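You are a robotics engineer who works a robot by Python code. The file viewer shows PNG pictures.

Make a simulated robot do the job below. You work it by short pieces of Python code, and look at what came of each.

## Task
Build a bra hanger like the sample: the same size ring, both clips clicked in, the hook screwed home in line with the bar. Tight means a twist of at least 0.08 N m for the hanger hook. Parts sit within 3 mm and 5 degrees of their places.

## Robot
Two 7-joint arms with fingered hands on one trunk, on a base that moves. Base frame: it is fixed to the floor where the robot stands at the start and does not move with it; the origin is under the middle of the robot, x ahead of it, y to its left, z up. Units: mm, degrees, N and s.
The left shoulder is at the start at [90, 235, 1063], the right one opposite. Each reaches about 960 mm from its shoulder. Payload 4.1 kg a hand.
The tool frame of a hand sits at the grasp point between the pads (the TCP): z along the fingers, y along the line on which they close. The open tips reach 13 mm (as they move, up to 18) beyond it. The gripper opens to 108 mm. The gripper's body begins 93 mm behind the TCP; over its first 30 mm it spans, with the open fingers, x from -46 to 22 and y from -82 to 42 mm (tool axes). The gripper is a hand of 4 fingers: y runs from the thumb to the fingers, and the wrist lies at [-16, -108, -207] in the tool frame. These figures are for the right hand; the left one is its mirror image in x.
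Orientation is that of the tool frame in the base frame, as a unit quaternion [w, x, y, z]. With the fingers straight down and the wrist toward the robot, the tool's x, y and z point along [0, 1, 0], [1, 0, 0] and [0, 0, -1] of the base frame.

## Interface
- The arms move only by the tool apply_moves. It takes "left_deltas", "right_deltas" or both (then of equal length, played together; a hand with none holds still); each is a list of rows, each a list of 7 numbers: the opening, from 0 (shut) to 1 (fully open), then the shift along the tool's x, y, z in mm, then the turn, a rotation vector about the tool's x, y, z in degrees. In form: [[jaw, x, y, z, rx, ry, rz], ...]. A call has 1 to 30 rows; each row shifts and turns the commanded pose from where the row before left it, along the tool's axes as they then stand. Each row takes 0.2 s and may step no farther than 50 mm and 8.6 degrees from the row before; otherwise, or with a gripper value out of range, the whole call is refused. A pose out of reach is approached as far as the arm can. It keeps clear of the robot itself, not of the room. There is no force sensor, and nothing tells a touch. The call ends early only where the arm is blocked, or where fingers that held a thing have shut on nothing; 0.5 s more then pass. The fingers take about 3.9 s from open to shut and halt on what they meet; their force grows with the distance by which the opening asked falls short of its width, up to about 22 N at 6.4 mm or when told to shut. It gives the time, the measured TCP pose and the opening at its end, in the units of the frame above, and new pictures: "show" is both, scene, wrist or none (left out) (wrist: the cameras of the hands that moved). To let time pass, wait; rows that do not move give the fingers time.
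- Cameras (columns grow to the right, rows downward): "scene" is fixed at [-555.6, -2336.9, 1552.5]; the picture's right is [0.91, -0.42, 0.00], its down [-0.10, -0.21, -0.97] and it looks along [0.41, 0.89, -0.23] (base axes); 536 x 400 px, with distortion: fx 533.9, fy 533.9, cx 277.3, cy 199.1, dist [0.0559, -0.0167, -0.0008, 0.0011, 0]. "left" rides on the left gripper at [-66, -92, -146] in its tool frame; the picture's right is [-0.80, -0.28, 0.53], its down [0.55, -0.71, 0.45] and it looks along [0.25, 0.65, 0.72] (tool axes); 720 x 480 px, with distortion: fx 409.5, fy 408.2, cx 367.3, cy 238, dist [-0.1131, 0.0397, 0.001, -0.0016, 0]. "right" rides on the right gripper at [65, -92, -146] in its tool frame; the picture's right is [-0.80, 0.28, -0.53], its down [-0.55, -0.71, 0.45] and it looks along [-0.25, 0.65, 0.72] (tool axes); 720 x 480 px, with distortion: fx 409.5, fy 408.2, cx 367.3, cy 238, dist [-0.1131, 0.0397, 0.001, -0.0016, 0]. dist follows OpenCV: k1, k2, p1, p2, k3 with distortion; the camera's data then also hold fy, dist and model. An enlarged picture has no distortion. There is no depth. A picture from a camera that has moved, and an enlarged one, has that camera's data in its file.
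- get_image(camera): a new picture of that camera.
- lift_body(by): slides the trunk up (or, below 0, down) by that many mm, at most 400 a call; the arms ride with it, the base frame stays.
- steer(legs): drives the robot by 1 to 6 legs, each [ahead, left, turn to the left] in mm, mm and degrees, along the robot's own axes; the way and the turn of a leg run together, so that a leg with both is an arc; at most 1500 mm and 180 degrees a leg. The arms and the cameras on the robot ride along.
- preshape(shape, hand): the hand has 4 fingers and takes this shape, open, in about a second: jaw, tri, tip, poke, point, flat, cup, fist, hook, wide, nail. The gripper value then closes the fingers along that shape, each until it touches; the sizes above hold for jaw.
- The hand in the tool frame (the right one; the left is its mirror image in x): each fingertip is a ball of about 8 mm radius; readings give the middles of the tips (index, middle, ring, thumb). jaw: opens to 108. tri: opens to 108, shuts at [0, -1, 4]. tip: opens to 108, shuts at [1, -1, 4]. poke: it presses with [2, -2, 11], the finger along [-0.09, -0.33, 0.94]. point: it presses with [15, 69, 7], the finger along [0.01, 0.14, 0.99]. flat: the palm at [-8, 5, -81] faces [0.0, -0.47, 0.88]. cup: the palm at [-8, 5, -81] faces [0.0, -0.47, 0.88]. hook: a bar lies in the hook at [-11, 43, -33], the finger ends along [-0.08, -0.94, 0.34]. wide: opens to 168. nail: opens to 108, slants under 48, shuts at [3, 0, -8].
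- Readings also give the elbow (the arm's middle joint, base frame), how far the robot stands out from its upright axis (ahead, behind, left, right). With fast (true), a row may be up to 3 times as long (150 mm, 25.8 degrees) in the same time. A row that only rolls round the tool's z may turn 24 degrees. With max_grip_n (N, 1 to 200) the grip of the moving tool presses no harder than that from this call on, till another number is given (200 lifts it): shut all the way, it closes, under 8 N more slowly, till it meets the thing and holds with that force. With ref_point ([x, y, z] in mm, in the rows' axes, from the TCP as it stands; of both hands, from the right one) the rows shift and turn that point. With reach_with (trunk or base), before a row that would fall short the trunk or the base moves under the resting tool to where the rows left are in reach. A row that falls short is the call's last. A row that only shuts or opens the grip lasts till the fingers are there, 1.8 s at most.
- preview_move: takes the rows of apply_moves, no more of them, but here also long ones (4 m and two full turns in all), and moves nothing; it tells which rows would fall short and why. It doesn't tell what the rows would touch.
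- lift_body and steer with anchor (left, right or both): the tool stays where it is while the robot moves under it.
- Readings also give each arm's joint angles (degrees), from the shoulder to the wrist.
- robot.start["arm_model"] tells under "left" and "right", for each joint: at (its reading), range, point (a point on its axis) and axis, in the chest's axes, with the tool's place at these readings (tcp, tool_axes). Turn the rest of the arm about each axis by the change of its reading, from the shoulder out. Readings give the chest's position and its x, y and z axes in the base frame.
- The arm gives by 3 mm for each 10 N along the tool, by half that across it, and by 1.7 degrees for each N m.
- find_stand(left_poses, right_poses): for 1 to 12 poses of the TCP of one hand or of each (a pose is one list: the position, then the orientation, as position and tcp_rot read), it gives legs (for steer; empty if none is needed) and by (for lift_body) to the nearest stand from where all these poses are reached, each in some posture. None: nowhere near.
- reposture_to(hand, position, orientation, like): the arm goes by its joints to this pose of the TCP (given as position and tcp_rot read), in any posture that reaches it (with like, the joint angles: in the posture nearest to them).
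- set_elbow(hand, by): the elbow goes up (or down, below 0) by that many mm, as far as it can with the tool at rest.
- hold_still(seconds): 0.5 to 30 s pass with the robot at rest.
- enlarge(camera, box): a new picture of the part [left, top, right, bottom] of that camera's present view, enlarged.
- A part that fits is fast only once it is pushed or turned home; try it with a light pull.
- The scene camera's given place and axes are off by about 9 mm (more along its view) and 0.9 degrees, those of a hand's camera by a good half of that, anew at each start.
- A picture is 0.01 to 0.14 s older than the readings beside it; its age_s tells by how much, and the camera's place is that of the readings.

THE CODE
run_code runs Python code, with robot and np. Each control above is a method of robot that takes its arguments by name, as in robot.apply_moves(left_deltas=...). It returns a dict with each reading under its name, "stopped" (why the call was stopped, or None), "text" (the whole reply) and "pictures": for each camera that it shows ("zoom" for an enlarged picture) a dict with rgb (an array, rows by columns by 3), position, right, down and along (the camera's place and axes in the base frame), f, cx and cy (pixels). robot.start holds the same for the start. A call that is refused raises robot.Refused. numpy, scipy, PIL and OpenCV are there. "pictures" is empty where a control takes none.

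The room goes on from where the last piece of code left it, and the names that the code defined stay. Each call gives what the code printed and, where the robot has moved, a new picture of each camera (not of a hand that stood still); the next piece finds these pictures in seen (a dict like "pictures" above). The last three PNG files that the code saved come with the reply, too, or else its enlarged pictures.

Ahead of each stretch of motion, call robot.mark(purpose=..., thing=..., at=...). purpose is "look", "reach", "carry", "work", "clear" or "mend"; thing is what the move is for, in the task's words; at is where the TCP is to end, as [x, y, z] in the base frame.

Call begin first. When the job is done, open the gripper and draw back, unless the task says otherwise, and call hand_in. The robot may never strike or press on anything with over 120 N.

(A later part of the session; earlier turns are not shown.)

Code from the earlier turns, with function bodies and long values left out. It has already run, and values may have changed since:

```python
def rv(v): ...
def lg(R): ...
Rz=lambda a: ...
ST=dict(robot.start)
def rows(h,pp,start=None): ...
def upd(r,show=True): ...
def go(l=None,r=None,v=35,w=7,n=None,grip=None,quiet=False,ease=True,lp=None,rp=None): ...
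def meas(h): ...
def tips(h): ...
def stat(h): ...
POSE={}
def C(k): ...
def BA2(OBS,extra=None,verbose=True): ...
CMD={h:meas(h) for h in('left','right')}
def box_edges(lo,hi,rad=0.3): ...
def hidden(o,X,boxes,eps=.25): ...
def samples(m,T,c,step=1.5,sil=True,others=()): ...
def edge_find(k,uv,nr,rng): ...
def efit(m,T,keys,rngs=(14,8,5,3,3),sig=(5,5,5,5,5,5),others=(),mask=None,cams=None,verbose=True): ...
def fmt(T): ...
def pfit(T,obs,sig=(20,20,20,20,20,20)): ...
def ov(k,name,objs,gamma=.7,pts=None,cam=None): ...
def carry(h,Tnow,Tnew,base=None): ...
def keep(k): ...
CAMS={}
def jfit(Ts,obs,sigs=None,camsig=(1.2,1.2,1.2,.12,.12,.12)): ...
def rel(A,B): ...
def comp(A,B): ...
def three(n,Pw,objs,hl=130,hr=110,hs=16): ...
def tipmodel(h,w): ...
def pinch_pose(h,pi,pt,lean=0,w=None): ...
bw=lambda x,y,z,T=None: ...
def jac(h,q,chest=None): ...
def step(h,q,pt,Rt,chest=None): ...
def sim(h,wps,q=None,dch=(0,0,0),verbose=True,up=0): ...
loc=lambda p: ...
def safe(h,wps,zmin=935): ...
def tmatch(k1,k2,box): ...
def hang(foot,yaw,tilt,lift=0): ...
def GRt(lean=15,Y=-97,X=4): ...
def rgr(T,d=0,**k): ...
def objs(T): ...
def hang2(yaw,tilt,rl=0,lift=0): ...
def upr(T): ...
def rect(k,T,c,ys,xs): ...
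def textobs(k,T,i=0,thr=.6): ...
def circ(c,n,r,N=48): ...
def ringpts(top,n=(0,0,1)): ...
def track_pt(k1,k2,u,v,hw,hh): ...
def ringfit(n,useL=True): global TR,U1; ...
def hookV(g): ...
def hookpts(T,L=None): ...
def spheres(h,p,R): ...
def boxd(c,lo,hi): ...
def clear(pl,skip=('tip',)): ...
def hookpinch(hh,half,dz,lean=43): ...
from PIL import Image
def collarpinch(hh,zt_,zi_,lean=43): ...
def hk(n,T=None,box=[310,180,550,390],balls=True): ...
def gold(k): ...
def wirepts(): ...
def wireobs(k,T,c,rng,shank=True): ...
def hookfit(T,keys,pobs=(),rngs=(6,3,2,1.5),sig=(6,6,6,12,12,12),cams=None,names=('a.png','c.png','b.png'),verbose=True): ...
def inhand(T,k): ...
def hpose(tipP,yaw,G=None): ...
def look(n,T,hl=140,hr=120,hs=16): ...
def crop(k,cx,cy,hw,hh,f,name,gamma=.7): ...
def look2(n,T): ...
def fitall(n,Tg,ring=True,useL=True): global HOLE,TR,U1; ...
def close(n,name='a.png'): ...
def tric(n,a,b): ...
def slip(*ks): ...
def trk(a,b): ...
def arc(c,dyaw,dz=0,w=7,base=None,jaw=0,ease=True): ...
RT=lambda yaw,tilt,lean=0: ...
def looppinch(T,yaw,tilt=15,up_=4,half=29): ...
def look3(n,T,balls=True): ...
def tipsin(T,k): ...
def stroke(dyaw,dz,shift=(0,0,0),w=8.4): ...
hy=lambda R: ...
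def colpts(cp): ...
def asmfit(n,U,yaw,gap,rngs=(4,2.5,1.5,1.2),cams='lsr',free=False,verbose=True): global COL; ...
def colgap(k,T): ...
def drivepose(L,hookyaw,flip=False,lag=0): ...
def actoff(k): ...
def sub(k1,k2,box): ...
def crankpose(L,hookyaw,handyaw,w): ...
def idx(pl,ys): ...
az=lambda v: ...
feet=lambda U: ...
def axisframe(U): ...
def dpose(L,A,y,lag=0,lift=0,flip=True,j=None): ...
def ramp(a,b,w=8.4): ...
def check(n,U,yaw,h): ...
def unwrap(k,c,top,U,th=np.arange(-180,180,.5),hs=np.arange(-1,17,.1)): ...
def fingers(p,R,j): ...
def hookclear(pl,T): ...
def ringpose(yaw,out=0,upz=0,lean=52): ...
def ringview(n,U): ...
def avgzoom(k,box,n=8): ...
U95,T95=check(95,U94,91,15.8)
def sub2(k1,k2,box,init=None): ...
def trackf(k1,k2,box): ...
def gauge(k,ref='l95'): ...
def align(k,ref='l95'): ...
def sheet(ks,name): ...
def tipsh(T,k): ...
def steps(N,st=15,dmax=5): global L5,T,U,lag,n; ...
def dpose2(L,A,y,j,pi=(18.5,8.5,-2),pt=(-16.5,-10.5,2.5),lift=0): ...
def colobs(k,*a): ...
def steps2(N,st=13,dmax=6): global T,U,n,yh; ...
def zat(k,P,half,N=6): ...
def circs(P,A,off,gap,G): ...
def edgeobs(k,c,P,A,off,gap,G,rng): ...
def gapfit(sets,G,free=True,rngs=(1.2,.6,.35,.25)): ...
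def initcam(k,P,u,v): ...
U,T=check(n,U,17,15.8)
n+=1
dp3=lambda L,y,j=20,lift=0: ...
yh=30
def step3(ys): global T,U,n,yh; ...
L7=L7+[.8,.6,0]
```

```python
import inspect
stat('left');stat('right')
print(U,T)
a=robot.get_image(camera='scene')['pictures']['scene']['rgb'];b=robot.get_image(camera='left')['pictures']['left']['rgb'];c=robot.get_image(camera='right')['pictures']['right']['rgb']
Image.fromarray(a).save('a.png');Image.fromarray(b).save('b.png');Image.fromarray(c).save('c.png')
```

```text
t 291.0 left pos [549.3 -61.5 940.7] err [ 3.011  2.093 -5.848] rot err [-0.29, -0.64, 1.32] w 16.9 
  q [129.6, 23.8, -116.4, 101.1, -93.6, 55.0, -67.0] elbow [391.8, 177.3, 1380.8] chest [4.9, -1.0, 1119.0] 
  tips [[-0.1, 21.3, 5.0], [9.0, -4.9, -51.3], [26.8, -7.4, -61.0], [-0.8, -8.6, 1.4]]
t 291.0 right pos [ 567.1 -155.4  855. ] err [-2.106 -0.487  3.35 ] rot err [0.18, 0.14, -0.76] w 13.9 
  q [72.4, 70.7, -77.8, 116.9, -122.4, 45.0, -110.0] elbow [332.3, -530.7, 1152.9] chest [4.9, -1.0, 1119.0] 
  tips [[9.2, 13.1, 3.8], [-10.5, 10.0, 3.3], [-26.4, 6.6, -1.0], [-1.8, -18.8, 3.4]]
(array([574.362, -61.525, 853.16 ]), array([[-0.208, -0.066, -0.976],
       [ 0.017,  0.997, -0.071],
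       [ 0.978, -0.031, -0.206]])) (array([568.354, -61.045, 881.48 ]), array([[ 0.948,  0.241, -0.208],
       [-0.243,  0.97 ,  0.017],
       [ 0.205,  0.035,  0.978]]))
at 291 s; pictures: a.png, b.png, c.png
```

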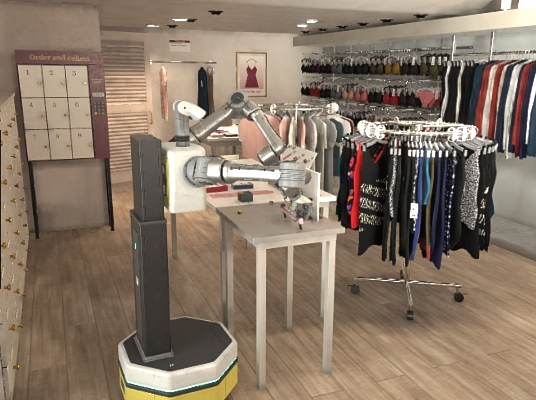

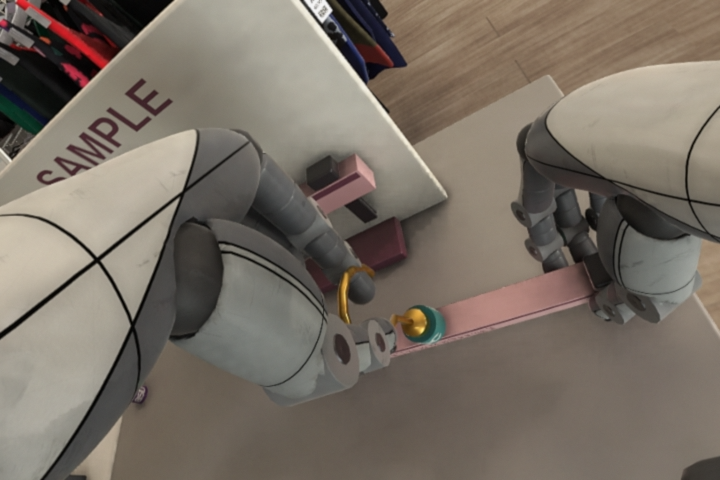

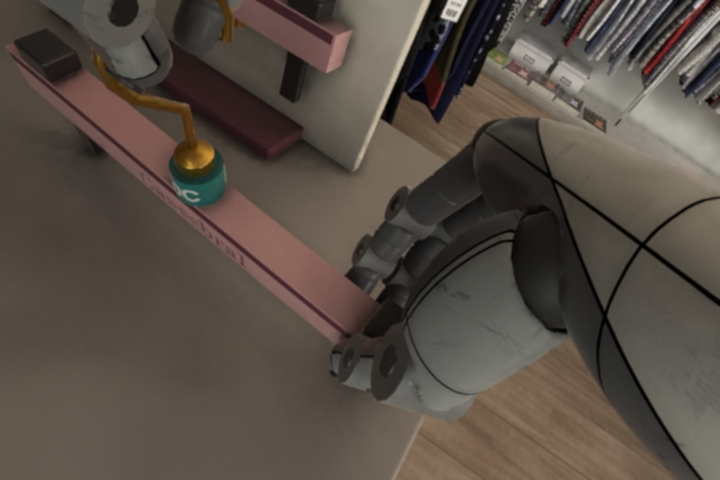

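```python
look3(n,T)
for yw in (80,84,88):
    Ug=(U[0],rv(U[1][:,0]*(yw-93.8))@U[1])
    U2,T2=asmfit(n,Ug,-14,15.7,verbose=2)
    if yw==84: Uk,Tk=U2,T2
U2,T2=asmfit(n,Uk,az(Tk[1][:,0]),15.7,verbose=2)
print(feet(U2))
```

```text
114 bar [574.3 -61.7 853.2] yaw 80.3 up [-0.207  0.016  0.978] | hook yaw -14.5 rel -94.5 (sd 2.8) height 16.18 (sd 0.88) loop c [556.3 -60.3 938.1] n 52 38 0 rms 1.03 cam [ 0.2  0.7  1.  -0.1 -0.  -0.3  0.3 -0.4  2.1]
114 bar [573.8 -61.7 853.2] yaw 85.6 up [-0.202  0.013  0.979] | hook yaw -13.7 rel -99.1 (sd 1.4) height 16.21 (sd 0.36) loop c [556.2 -60.6 938.2] n 53 38 4 rms 1.08 cam [ 0.1  0.5  1.3 -0.1 -0.  -0.3  0.5 -0.1  1.7]
114 bar [574.3 -61.7 853.2] yaw 88.1 up [-0.207  0.016  0.978] | hook yaw -14.6 rel -102.6 (sd 2.8) height 16.16 (sd 0.88) loop c [556.3 -60.3 938.1] n 52 38 0 rms 1.03 cam [ 0.2  0.8  1.  -0.  -0.  -0.3  0.3 -0.3  2.1]
114 bar [573.8 -61.7 853.2] yaw 85.8 up [-0.202  0.013  0.979] | hook yaw -13.9 rel -99.4 (sd 1.5) height 16.26 (sd 0.36) loop c [556.3 -60.6 938.3] n 52 38 4 rms 1.08 cam [ 0.1  0.4  1.3 -0.1 -0.  -0.2  0.5 -0.2  1.8]
(array([591.8,  44.2, 804.7]), array([ 576. , -168.8,  804.1]))
at 291 s; pictures: a.png, c.png, b.png
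```

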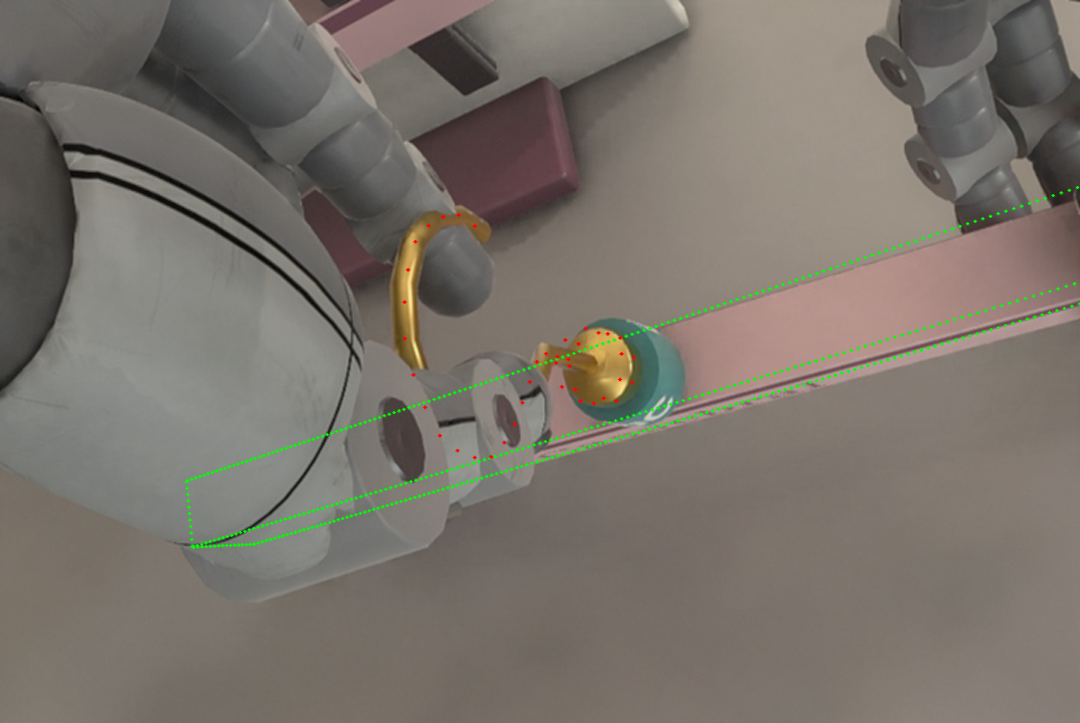

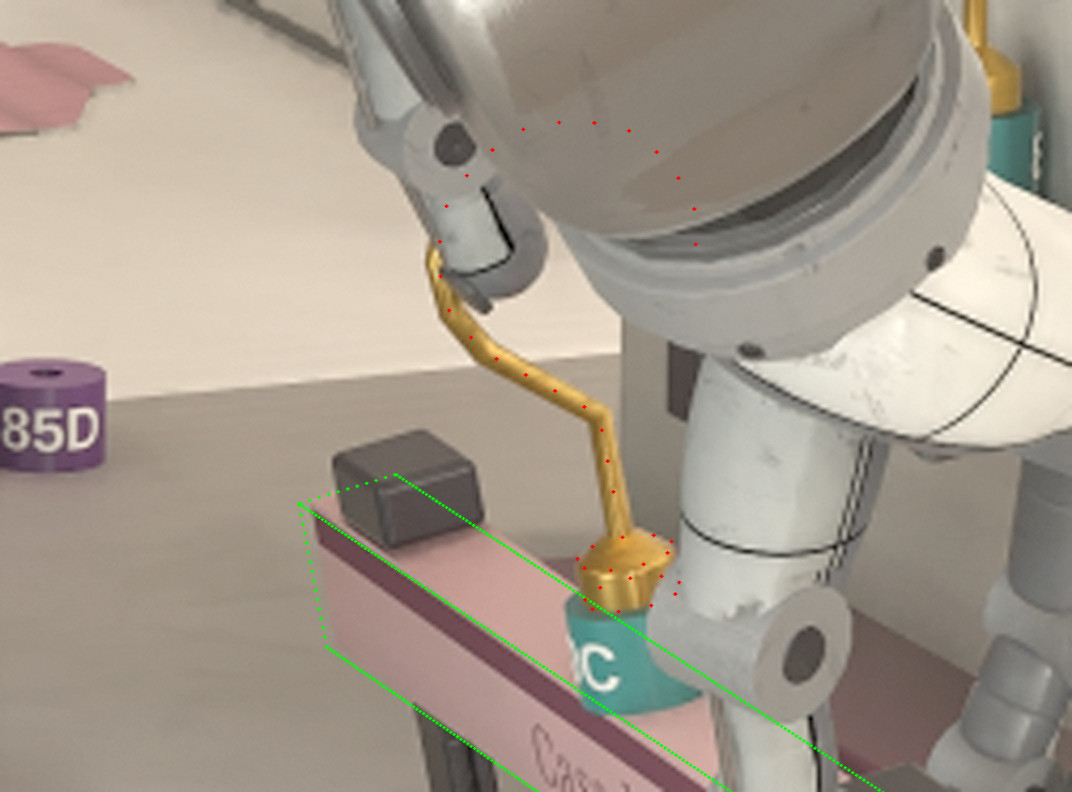

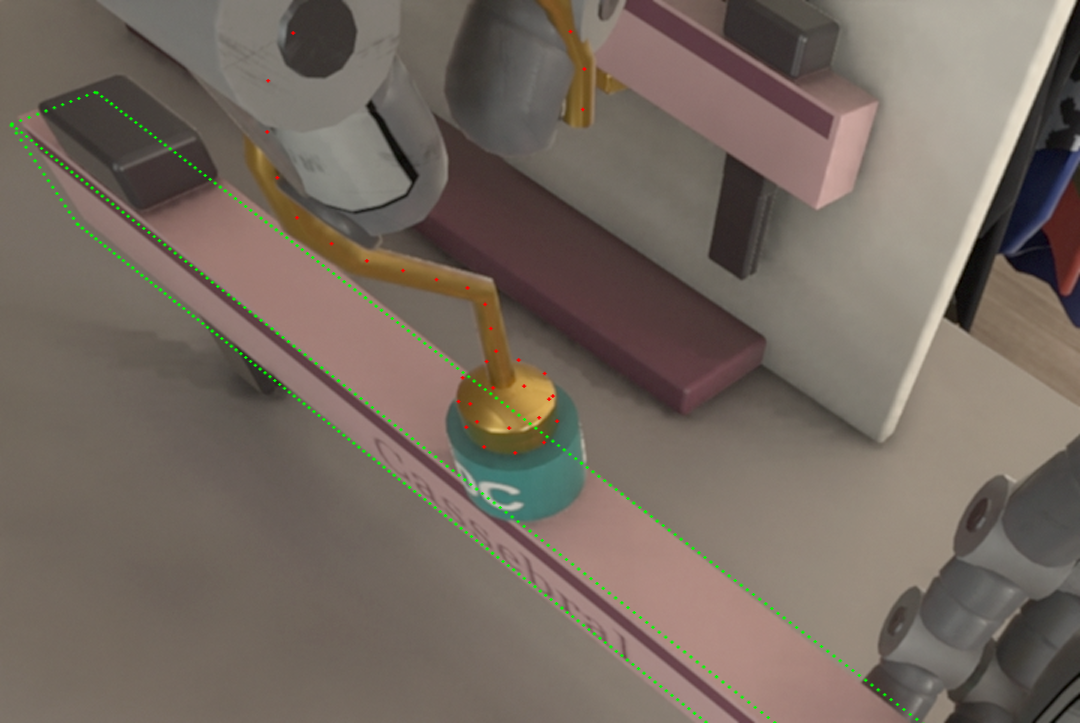

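```python
ks=sorted([int(k[1:]) for k in POSE if k[0]=='l' and k[1:].isdigit() and int(k[1:])>=75])
R0=POSE['l95']['right'][1];p0=POSE['l95']['right'][0]
for i in ks:
    P=POSE['l%d'%i];p,R=P['right'];pl_,Rl_=P['left'];t=P['tips']['left'];d=t[0]-t[3];tl=(t-pl_)@Rl_
    tr=(P['tips']['right']-p)@R
    print(i,'R dp',np.round(p-p0,1),'drot',np.round(lg(R@R0.T),2),'| L tipyaw %.1f w %.1f'%(az(d),np.linalg.norm(d)),'i',np.round(tl[0],1),'t',np.round(tl[3],1),'z %.0f'%t[0][2],'| Rt y',np.round(tr[:,1],1))
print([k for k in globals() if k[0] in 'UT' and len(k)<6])
```

```text
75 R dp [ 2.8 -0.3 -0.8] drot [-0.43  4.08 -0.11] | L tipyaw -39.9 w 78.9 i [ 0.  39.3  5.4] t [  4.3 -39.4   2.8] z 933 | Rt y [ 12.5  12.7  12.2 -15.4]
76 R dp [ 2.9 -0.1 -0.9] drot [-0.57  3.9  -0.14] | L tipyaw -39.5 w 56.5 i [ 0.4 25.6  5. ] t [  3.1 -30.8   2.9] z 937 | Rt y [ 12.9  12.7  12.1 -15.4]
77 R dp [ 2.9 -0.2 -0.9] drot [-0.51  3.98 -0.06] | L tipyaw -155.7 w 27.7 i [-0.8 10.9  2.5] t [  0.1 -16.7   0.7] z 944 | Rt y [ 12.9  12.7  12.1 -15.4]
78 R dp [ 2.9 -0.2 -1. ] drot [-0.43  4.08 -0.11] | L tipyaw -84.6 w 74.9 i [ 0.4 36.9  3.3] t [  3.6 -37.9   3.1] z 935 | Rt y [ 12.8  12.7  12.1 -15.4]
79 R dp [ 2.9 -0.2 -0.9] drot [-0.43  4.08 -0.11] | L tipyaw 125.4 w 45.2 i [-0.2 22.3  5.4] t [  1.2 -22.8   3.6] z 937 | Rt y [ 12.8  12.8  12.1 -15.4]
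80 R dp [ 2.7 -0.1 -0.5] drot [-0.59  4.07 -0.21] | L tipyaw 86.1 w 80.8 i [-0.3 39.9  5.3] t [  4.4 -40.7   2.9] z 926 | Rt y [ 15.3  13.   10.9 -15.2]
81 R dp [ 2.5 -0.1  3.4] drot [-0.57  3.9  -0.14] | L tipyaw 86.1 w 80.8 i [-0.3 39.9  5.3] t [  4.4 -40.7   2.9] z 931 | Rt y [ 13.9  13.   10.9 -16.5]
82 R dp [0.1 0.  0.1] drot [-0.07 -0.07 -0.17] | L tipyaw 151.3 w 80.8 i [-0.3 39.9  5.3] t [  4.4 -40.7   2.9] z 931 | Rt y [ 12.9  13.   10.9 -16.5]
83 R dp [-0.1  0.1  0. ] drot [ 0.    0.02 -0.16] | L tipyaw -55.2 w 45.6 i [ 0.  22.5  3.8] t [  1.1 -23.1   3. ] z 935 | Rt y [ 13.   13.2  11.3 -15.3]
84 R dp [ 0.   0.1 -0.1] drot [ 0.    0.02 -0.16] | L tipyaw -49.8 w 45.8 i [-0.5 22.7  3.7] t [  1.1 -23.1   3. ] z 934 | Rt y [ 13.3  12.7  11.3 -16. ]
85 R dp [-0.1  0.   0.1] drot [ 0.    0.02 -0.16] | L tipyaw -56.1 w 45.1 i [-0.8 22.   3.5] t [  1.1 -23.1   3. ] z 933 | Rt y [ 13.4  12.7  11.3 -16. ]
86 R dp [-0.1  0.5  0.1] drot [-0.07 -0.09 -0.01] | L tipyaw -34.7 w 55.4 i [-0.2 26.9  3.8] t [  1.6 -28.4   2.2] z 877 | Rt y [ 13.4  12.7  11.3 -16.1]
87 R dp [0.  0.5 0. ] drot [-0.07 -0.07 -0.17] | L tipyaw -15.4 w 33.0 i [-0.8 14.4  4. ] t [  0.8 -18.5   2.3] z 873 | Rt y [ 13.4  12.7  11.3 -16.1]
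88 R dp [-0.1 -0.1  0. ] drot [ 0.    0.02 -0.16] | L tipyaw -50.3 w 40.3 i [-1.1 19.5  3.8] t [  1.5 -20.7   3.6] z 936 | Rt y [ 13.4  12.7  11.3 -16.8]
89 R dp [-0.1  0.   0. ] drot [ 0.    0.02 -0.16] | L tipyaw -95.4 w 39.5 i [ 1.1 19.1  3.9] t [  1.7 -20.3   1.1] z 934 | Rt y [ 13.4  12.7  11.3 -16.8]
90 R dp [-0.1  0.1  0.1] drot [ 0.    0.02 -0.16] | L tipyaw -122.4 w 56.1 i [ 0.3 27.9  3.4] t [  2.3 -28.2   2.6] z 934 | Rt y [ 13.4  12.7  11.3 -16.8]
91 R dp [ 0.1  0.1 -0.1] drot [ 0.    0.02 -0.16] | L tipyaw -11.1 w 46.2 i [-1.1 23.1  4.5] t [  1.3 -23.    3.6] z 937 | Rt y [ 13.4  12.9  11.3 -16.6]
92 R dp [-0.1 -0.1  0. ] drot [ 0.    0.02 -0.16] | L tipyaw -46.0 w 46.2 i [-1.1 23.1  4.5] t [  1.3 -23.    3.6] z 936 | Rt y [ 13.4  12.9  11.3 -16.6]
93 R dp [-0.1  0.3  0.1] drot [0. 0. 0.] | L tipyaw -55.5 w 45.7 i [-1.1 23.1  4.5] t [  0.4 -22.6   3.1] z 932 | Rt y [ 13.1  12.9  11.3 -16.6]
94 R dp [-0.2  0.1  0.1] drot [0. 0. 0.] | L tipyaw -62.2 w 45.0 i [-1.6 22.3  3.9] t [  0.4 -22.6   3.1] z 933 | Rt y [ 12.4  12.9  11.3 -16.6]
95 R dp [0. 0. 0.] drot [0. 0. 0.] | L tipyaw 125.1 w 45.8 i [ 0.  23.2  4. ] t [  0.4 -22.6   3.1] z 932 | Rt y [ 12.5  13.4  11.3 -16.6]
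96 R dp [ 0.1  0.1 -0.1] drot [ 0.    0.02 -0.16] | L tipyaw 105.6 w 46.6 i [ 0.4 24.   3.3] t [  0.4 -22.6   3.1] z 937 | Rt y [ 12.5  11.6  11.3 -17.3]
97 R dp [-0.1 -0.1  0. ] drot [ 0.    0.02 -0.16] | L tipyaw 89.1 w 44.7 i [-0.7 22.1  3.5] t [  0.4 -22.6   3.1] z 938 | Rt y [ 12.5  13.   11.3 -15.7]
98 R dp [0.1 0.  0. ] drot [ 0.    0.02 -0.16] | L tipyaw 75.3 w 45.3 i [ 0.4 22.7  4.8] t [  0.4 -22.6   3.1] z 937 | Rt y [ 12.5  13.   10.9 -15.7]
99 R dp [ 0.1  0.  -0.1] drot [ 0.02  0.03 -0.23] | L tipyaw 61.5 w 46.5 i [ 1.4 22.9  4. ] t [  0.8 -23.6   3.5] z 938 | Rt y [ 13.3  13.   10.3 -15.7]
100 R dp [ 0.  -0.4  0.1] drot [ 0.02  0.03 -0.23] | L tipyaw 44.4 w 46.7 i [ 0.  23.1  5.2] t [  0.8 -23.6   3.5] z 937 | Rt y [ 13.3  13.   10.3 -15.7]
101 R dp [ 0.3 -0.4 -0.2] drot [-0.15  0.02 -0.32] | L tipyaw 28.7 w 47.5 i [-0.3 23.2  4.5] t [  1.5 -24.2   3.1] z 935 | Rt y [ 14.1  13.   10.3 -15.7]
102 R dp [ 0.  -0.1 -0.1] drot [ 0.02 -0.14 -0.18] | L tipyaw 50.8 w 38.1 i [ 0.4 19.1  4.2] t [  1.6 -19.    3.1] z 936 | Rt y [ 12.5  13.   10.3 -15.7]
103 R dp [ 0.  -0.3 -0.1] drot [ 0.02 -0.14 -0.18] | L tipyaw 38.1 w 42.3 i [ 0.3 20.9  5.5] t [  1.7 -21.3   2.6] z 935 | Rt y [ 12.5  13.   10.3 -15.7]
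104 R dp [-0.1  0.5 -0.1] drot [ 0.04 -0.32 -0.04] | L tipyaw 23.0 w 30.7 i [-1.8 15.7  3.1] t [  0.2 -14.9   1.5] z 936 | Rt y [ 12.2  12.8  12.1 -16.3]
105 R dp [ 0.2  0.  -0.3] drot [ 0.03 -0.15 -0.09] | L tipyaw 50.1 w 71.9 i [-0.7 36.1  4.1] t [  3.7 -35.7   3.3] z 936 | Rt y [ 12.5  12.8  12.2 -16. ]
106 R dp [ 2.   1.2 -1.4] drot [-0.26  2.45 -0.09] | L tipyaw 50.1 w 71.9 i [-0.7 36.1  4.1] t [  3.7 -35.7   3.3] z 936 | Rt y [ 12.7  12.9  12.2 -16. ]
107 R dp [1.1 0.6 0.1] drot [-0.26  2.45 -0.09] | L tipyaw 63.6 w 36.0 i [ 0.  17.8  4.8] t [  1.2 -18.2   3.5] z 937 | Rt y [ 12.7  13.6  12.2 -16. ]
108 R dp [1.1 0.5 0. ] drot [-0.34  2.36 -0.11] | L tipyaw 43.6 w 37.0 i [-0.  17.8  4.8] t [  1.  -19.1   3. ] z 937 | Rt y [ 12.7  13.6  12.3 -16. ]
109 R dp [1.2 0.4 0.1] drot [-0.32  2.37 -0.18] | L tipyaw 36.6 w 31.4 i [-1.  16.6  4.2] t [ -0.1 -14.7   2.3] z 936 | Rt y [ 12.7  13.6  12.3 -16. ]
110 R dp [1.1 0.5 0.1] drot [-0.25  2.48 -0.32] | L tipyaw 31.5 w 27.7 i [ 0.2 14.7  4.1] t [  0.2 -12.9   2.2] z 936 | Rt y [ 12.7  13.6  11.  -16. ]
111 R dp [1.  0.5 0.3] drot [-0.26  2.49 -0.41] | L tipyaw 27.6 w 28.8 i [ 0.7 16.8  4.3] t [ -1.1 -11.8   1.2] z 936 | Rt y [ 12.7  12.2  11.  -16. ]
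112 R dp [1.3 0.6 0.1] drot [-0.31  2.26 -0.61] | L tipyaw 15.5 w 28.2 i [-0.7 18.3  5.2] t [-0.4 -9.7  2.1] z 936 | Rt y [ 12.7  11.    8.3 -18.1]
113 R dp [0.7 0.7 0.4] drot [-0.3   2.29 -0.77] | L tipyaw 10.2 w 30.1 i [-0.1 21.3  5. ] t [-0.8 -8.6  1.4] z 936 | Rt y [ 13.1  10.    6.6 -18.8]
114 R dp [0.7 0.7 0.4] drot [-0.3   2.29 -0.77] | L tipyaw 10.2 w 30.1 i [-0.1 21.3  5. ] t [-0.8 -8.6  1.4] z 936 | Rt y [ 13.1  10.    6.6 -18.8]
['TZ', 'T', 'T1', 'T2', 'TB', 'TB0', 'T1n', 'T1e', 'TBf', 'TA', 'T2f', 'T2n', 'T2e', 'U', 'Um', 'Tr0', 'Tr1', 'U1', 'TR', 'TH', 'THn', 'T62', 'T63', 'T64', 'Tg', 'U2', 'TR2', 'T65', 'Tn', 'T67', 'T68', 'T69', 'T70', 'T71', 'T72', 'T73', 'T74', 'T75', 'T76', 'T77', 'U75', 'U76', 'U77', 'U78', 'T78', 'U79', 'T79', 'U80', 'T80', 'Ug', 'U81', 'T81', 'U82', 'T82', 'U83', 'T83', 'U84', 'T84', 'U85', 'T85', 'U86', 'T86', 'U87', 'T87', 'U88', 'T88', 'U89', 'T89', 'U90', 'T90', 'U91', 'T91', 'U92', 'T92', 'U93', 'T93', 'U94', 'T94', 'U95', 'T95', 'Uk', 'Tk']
at 291 s; pictures: none, as the robot has not moved
```

```python
import io,contextlib,time
t0=time.time()
for i in (77,78,79,83,84,85,88,89,90,91,92,93,94,95):
    Ui,Ti=globals()['U%d'%i],globals()['T%d'%i]
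    print(i,'bar yaw %.1f tiltx %.1f'%(az(Ui[1][:,1]),np.degrees(Ui[1][0,0])),'rel %.1f'%((az(Ti[1][:,0])-az(Ui[1][:,1])+180)%360-180),'h %.2f'%((Ti[0]-Ui[0])@Ui[1][:,0]-12.8),np.round(Ui[0],1))
HIST={};Ui=U95
hy={96:84,97:68,98:56,99:45,100:31,101:22,102:22,103:18,104:16,105:16,106:16,107:16,108:15,109:10,110:5,111:0}
for i in range(96,112):
    if i==106: Ui=(Ui[0]+[2,0,0],rv([0,2.5,0])@Ui[1])
    with contextlib.redirect_stdout(io.StringIO()) as f: Ui,Ti=asmfit(i,Ui,hy[i],16.2)
    HIST[i]=(Ui,Ti);s=f.getvalue();print(s[:s.find('rms')],'gap %.2f'%colgap('s%d'%i,Ti)[2])
    if time.time()-t0>100: break
```

```text
77 bar yaw 101.4 tiltx -1.8 rel 143.3 h 17.96 [547.8 -62.1 853.3]
78 bar yaw 100.9 tiltx 0.5 rel 143.3 h 18.62 [551.1 -61.1 853.1]
79 bar yaw 100.4 tiltx 0.8 rel -1.2 h 18.25 [551.9 -61.1 853. ]
83 bar yaw 97.6 tiltx -1.4 rel 0.0 h 17.29 [553.1 -61.2 852.8]
84 bar yaw 98.2 tiltx -1.2 rel 0.2 h 17.35 [552.  -61.2 852.7]
85 bar yaw 98.3 tiltx -0.9 rel -0.6 h 16.50 [552.1 -60.9 852.7]
88 bar yaw 98.7 tiltx -1.8 rel -0.5 h 16.57 [551.4 -60.5 852.5]
89 bar yaw 98.4 tiltx -1.3 rel -43.8 h 16.39 [551.5 -60.7 852.6]
90 bar yaw 98.7 tiltx -1.6 rel -57.0 h 16.47 [551.4 -60.8 852.7]
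91 bar yaw 98.7 tiltx -1.0 rel 45.4 h 15.93 [552.4 -59.4 852.3]
92 bar yaw 98.5 tiltx -1.0 rel 11.0 h 15.92 [552.1 -60.3 852.4]
93 bar yaw 98.4 tiltx -0.9 rel 0.1 h 15.95 [552.4 -59.8 852.2]
94 bar yaw 98.6 tiltx -1.2 rel -7.7 h 15.91 [552.4 -60.1 852.2]
95 bar yaw 98.6 tiltx -1.6 rel -7.0 h 15.89 [551.8 -60.5 852.3]
96 bar [551.9 -60.7 852.5] yaw 98.5 up [-0.024 -0.004  1.   ] | hook yaw 78.8 rel -19.6 (sd 0.8) height 15.99 (sd 0.24) loop c [549.9 -61.1 939. ] n 61 41 4  gap 17.18
97 bar [552.8 -60.4 852.4] yaw 98.2 up [-0.024 -0.005  1.   ] | hook yaw 64.7 rel -33.4 (sd 0.8) height 15.97 (sd 0.25) loop c [550.7 -60.8 939. ] n 63 41 4  gap 17.17
98 bar [553.2 -60.7 852.6] yaw 97.4 up [-0.01   0.009  1.   ] | hook yaw 49.9 rel -47.4 (sd 0.9) height 15.60 (sd 0.29) loop c [552.3 -60.  938.8] n 59 41 4  gap 17.11
99 bar [553.  -60.6 852.8] yaw 97.6 up [-0.008  0.009  1.   ] | hook yaw 36.7 rel -60.9 (sd 0.9) height 15.51 (sd 0.29) loop c [552.3 -59.8 938.9] n 53 39 4  gap 16.98
100 bar [553.8 -61.3 853.1] yaw 97.4 up [-0.015 -0.002  1.   ] | hook yaw 23.6 rel -73.8 (sd 0.9) height 15.80 (sd 0.28) loop c [552.6 -61.5 939.4] n 55 40 4  gap 17.16
101 bar [556.  -61.3 852.8] yaw 96.7 up [ 0.005 -0.004  1.   ] | hook yaw 13.0 rel -83.8 (sd 0.8) height 15.94 (sd 0.27) loop c [556.4 -61.6 939.3] n 57 40 4  gap 17.15
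102 bar [551.1 -61.6 852.7] yaw 98.8 up [-0.027 -0.002  1.   ] | hook yaw 14.5 rel -84.3 (sd 1.2) height 15.84 (sd 0.26) loop c [548.7 -61.8 939.1] n 57 42 4  gap 17.07
103 bar [551.1 -61.7 852.8] yaw 99.0 up [-0.031 -0.01   0.999] | hook yaw 14.3 rel -84.7 (sd 1.2) height 15.97 (sd 0.28) loop c [548.4 -62.5 939.3] n 55 43 4  gap 17.10
104 bar [549.2 -61.8 853.1] yaw 100.2 up [-0.09  -0.011  0.996] | hook yaw 16.1 rel -84.2 (sd 1.0) height 15.77 (sd 0.29) loop c [541.4 -62.7 939.1] n 62 44 4  gap 17.03
105 bar [547.5 -62.4 853.1] yaw 100.8 up [-0.125 -0.02   0.992] | hook yaw 16.4 rel -84.5 (sd 1.0) height 15.94 (sd 0.29) loop c [536.7 -64.1 938.9] n 66 44 4  gap 16.75
106 bar [549.9 -61.9 853.1] yaw 100.8 up [-0.063 -0.004  0.998] | hook yaw 17.3 rel -83.6 (sd 1.0) height 15.78 (sd 0.28) loop c [544.5 -62.2 939.3] n 60 44 4  gap 16.90
107 bar [549.9 -61.2 852.7] yaw 101.1 up [-0.065 -0.011  0.998] | hook yaw 16.0 rel -85.1 (sd 1.2) height 16.03 (sd 0.29) loop c [544.3 -62.2 939.2] n 63 44 4  gap 17.01
108 bar [550.7 -61.6 852.7] yaw 100.3 up [-0.058 -0.008  0.998] | hook yaw 15.0 rel -85.3 (sd 1.1) height 15.97 (sd 0.33) loop c [545.6 -62.3 939.1] n 49 44 4  gap 16.85
109 bar [554.4 -60.4 852.7] yaw 98.4 up [-0.057 -0.005  0.998] | hook yaw 10.5 rel -88.0 (sd 1.0) height 15.90 (sd 0.31) loop c [549.5 -60.9 939.1] n 45 43 4  gap 17.07
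110 bar [555.3 -60.6 852.8] yaw 97.5 up [-0.059 -0.004  0.998] | hook yaw 4.6 rel -92.9 (sd 0.9) height 15.95 (sd 0.30) loop c [550.2 -60.9 939.2] n 59 44 5  gap 16.96
111 bar [558.3 -60.2 853.1] yaw 95.3 up [-0.082 -0.006  0.997] | hook yaw -2.2 rel -97.5 (sd 0.9) height 16.02 (sd 0.33) loop c [551.2 -60.7 939.5] n 55 44 6  gap 16.92
at 291 s; pictures: a.png, c.png, b.png
```

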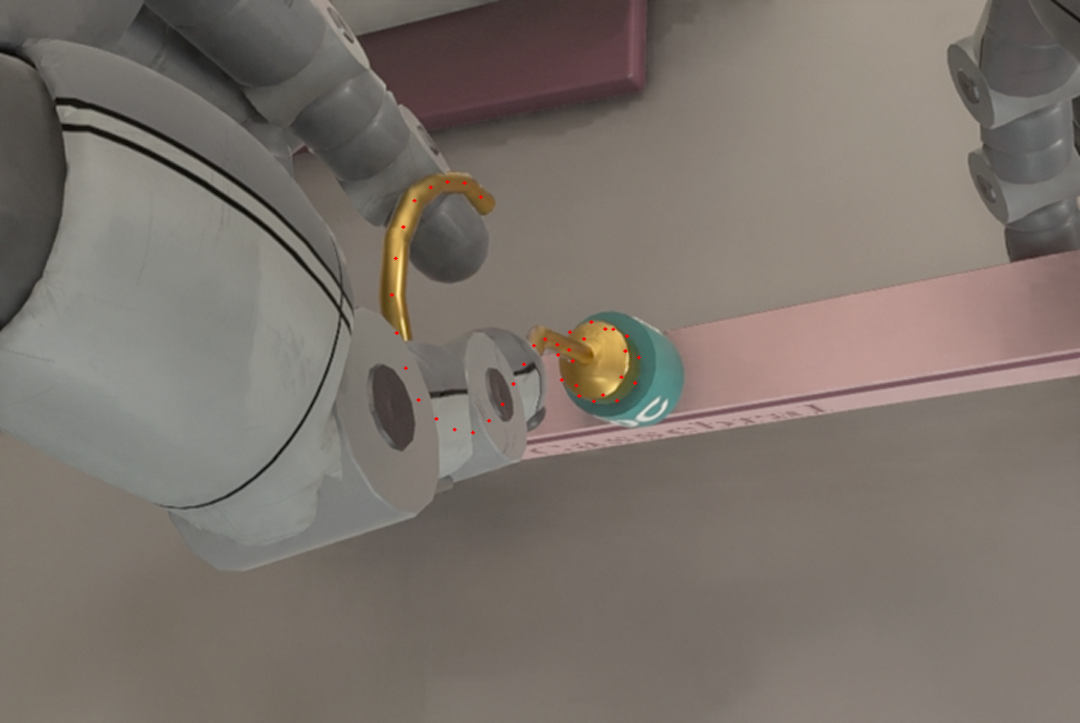

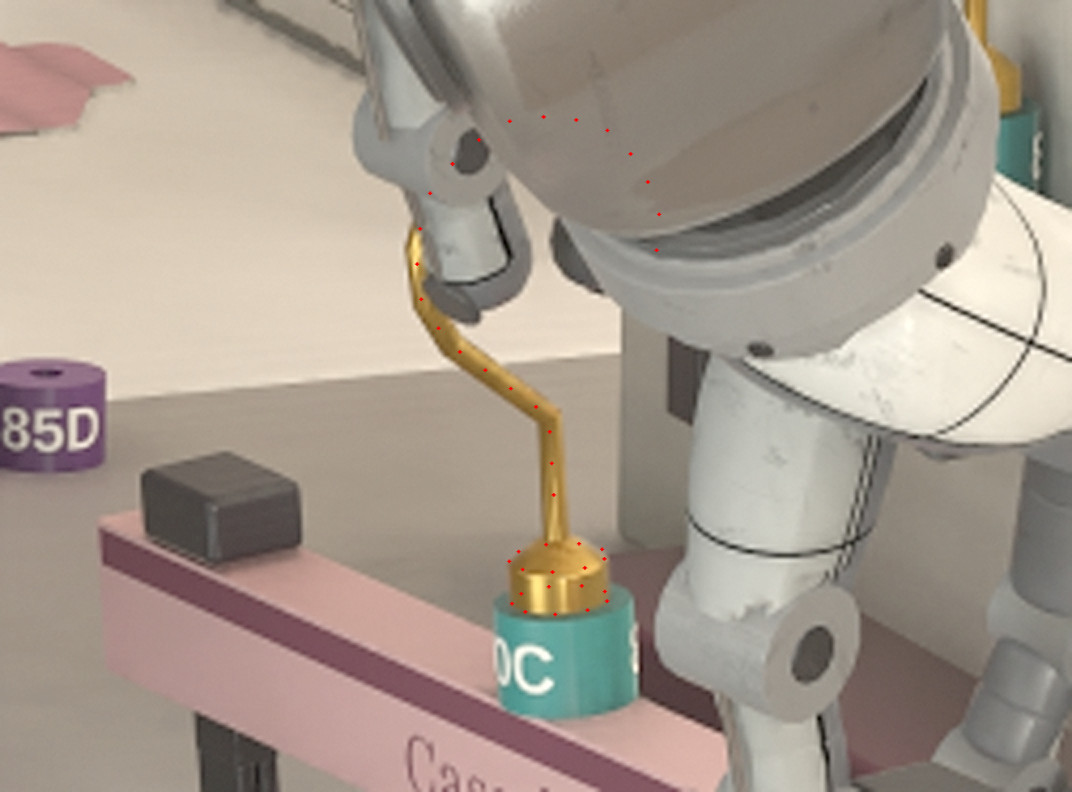

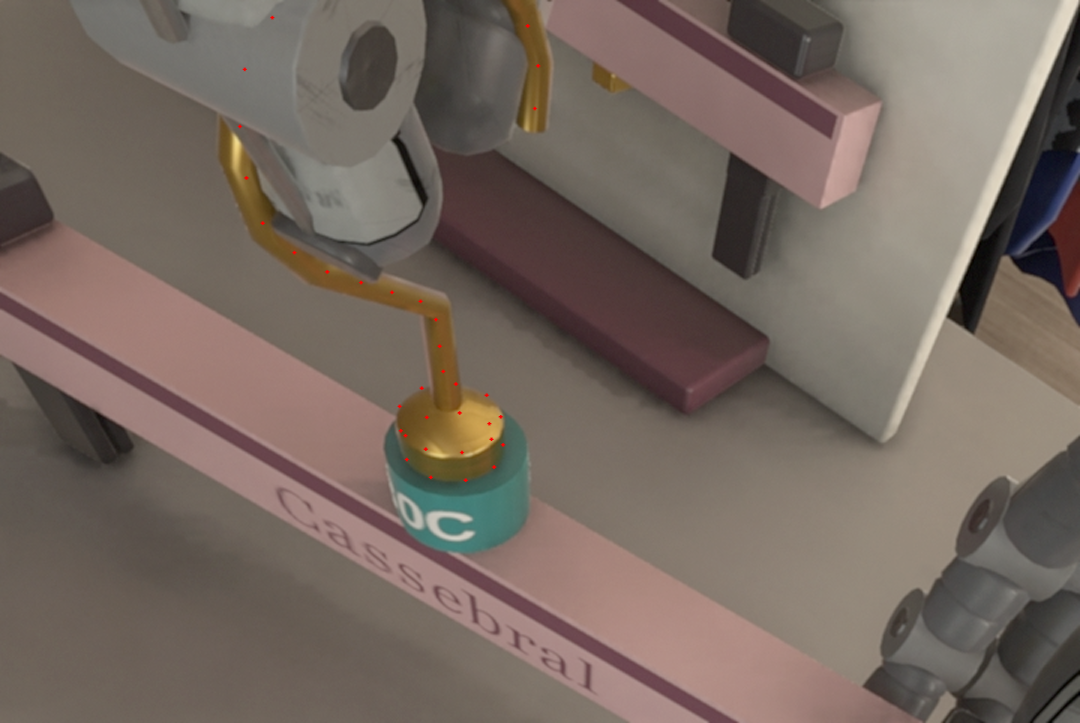

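```python
U,T=U2,T2;n=115
pl=[dp3(L7,y) for y in ramp(-28,10,7)]
robot.mark(purpose='mend',thing='hanger hook: ease off, to unscrew it and start it in line with the bar',at=pl[-1][0].tolist())
x=go(lp=pl);yh=10
look3(n,T)
def bestfit(n,U,hy,h,yaws,piv=-96):
    best=None
    for yw in yaws:
        c=bw(0,piv,0,U);Q=Rz(yw-az(U[1][:,1]));Ug=(c+Q@(U[0]-c),Q@U[1])
        with contextlib.redirect_stdout(io.StringIO()): k=len(textobs('r%d'%n,Ug))
        print(yw,k,end='; ')
        if best is None or k>best[0]: best=(k,Ug)
    return best[1]
Ug=bestfit(n,U,0,16,range(86,104,2))
for c,f in zip('lrs',('a.png','b.png','c.png')): ov(c+str(n),f,[('bar',Ug)])
stat('right')
```

```text
STOPPED stopped in row 7 (left hand): the held thing left the tool; the commanded pose is now the measured one
time_s: 292.8
left_position: [547.1, -62.9, 940.9]
left_tcp_rot: [0.013, 0.381, 0.924, -0.019]
left_width: 19.3
left_shape: tip
left_fingertips: [[-1.1, 17.2, 4.1], [9.4, -4.9, -50.4], [27.6, -8.0, -59.2], [1.9, -18.4, 2.8]]
left_joint angles: [129.4, 16.9, -117.7, 90.3, -76.0, 70.4, -47.7]
left_elbow: [393.8, 130.5, 1364.7]
right_position: [567.4, -155.9, 854.5]
right_tcp_rot: [-0.087, 0.622, 0.773, 0.091]
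right_width: 13.5
right_shape: jaw
right_fingertips: [[9.6, 14.1, 4.3], [-10.3, 11.8, 3.5], [-26.3, 8.9, -0.2], [-0.1, -16.2, 3.2]]
right_joint angles: [72.7, 70.7, -78.2, 116.3, -121.0, 44.4, -111.8]
right_elbow: [333.7, -531.4, 1154.4]
left joints allow a turn about the tool's z of: [90.0, -350.0]
trunk travel left (down, up): [-625.0, 315.0]
robot x, y, heading: [1.8, 0.3, 0.1]
stands out: [627.0, 289.0, 306.0, 610.0]
chest position: [4.6, -1.8, 1118.2]
chest axes: [[1.0, 0.0, -0.0042], [0.0, 1.0, 0.0021], [0.0042, -0.0021, 1.0]]
stopped in row 7 (left hand): the held thing left the tool; the commanded pose is now the measured one
t 292.8 left pos [547.1 -62.9 940.9] err [-0.044 -0.005 -5.693] rot err [0.02, -0.31, -0.36] w 19.3 
  q [129.4, 16.9, -117.7, 90.3, -76.0, 70.4, -47.7] elbow [393.8, 130.5, 1364.7] chest [4.6, -1.8, 1118.2] 
  tips [[-1.1, 17.2, 4.1], [9.4, -4.9, -50.4], [27.6, -8.0, -59.2], [1.9, -18.4, 2.8]]
86 0; 88 0; 90 0; 92 1; 94 2; 96 0; 98 0; 100 0; 102 0; t 292.8 right pos [ 567.4 -155.9  854.5] err [-1.806 -0.987  2.85 ] rot err [-0.18, 0.32, 0.08] w 13.5 
  q [72.7, 70.7, -78.2, 116.3, -121.0, 44.4, -111.8] elbow [333.7, -531.4, 1154.4] chest [4.6, -1.8, 1118.2] 
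  tips [[9.6, 14.1, 4.3], [-10.3, 11.8, 3.5], [-26.3, 8.9, -0.2], [-0.1, -16.2, 3.2]]
at 293 s; pictures: scene, left, a.png, b.png, c.png
```

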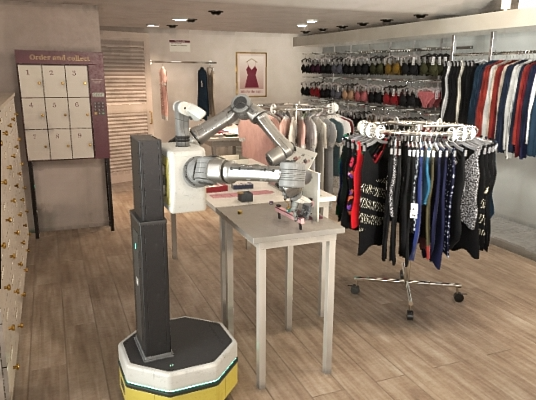

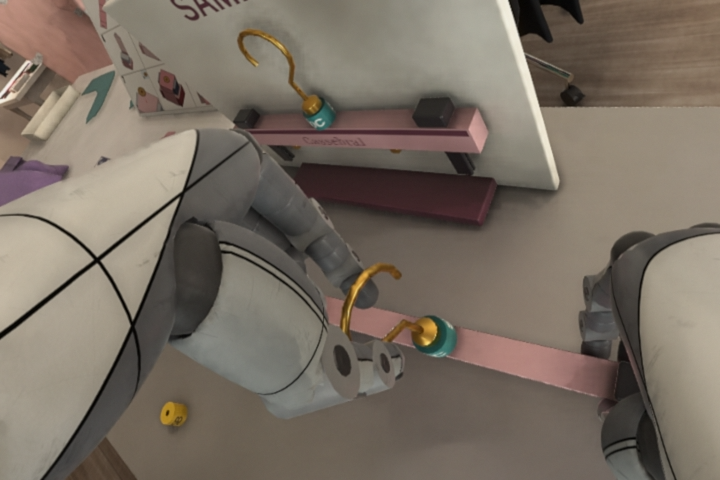

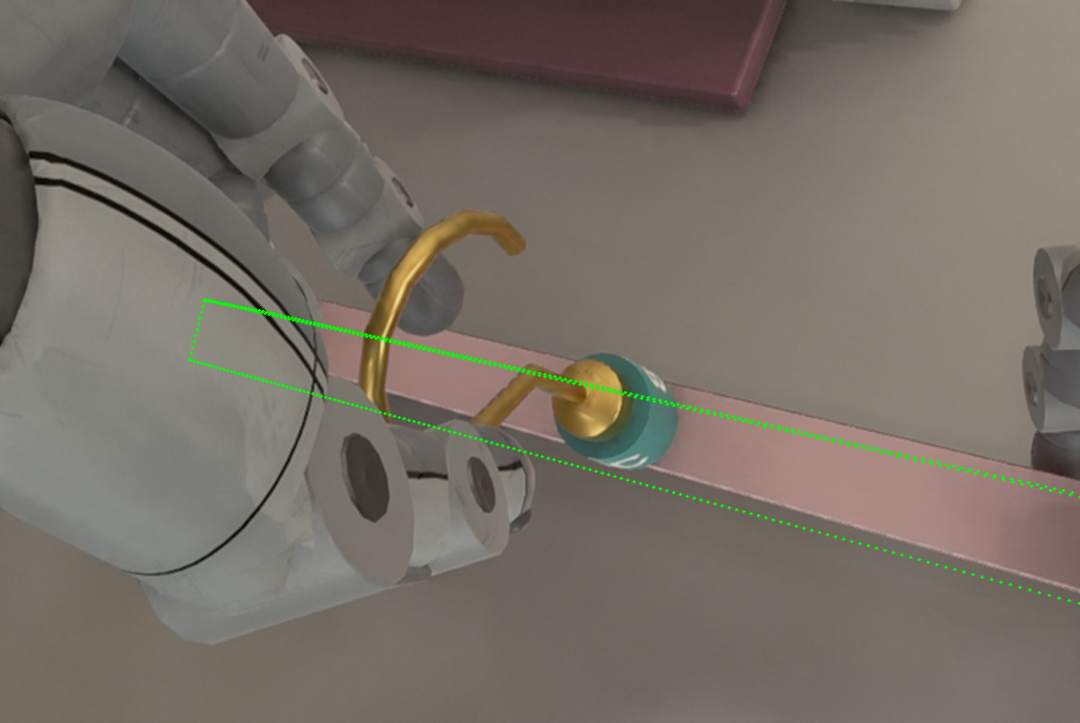

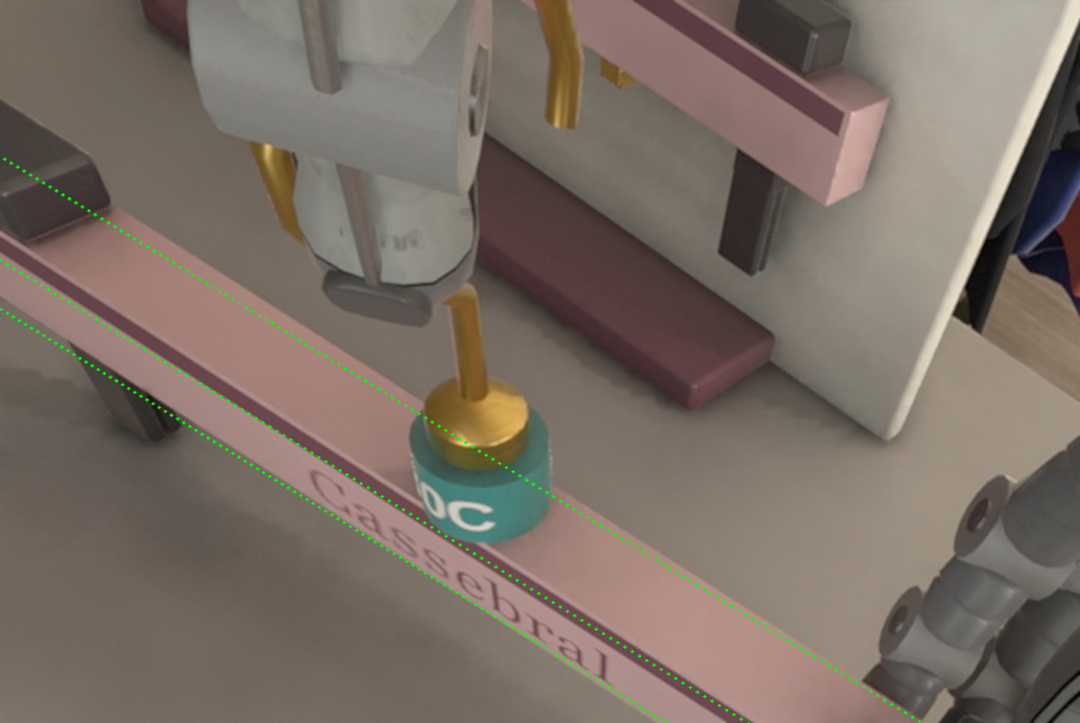

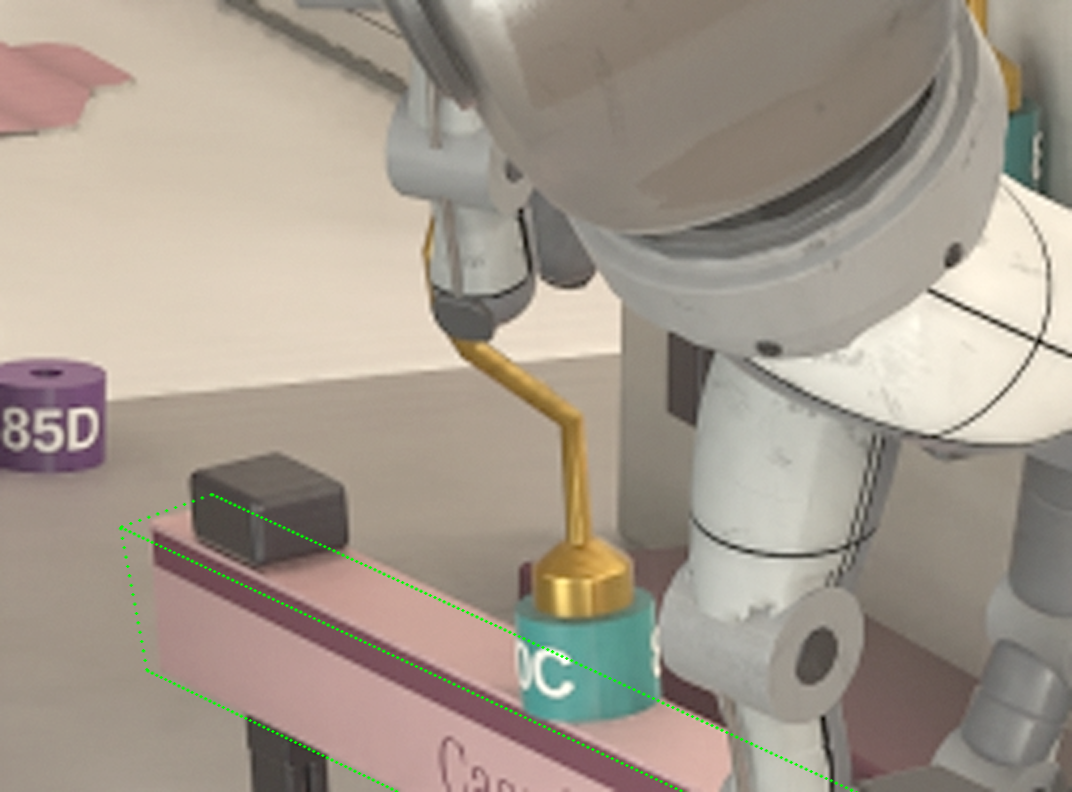

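```python
CMDold=CMD['left'];CMD['left']=meas('left')
Ug=(np.array([561.,-61,853]),Rz(-2)@rv([0,1.5,0])@HIST[111][0][1])
U,T=asmfit(n,Ug,-3,16,verbose=2);U,T=asmfit(n,U,az(T[1][:,0]),16,verbose=2);print(feet(U));tipsin(T,'l%d'%n);print(actoff('l%d'%n))
print('right tips in bar',np.round((tips('right')+CAMS['r%d'%n]['position']-C('r%d'%n)['position']-U[0])@U[1],1))
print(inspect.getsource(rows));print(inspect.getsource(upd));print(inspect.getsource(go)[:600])
```

```text
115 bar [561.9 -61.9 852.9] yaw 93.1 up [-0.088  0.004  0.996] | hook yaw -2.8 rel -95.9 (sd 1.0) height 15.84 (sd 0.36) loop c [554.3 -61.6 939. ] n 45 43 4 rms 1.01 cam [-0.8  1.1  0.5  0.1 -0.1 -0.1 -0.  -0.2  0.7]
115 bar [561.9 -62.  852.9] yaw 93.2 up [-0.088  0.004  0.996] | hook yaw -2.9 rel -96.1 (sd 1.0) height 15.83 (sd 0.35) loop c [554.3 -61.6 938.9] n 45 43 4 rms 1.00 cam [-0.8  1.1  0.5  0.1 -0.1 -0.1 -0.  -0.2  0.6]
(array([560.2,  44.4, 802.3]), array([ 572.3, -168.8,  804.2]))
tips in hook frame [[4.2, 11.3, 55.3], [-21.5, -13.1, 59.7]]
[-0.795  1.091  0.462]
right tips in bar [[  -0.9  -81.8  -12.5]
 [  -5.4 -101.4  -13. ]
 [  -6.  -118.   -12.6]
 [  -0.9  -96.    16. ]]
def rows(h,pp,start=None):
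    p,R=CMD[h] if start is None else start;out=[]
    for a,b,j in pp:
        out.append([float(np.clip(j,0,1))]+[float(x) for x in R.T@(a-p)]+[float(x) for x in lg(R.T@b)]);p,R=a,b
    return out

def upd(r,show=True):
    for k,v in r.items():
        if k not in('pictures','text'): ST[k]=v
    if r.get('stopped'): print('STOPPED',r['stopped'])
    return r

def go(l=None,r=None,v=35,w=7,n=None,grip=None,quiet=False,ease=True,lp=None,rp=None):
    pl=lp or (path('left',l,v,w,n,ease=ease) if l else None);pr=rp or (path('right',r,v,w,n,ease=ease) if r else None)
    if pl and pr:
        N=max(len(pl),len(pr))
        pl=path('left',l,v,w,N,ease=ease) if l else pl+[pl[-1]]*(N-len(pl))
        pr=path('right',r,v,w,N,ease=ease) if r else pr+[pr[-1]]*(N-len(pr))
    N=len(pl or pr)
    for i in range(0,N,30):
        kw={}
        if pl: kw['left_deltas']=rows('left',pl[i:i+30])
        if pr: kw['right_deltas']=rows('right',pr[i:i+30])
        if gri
at 293 s; pictures: a.png, c.png, b.png
```

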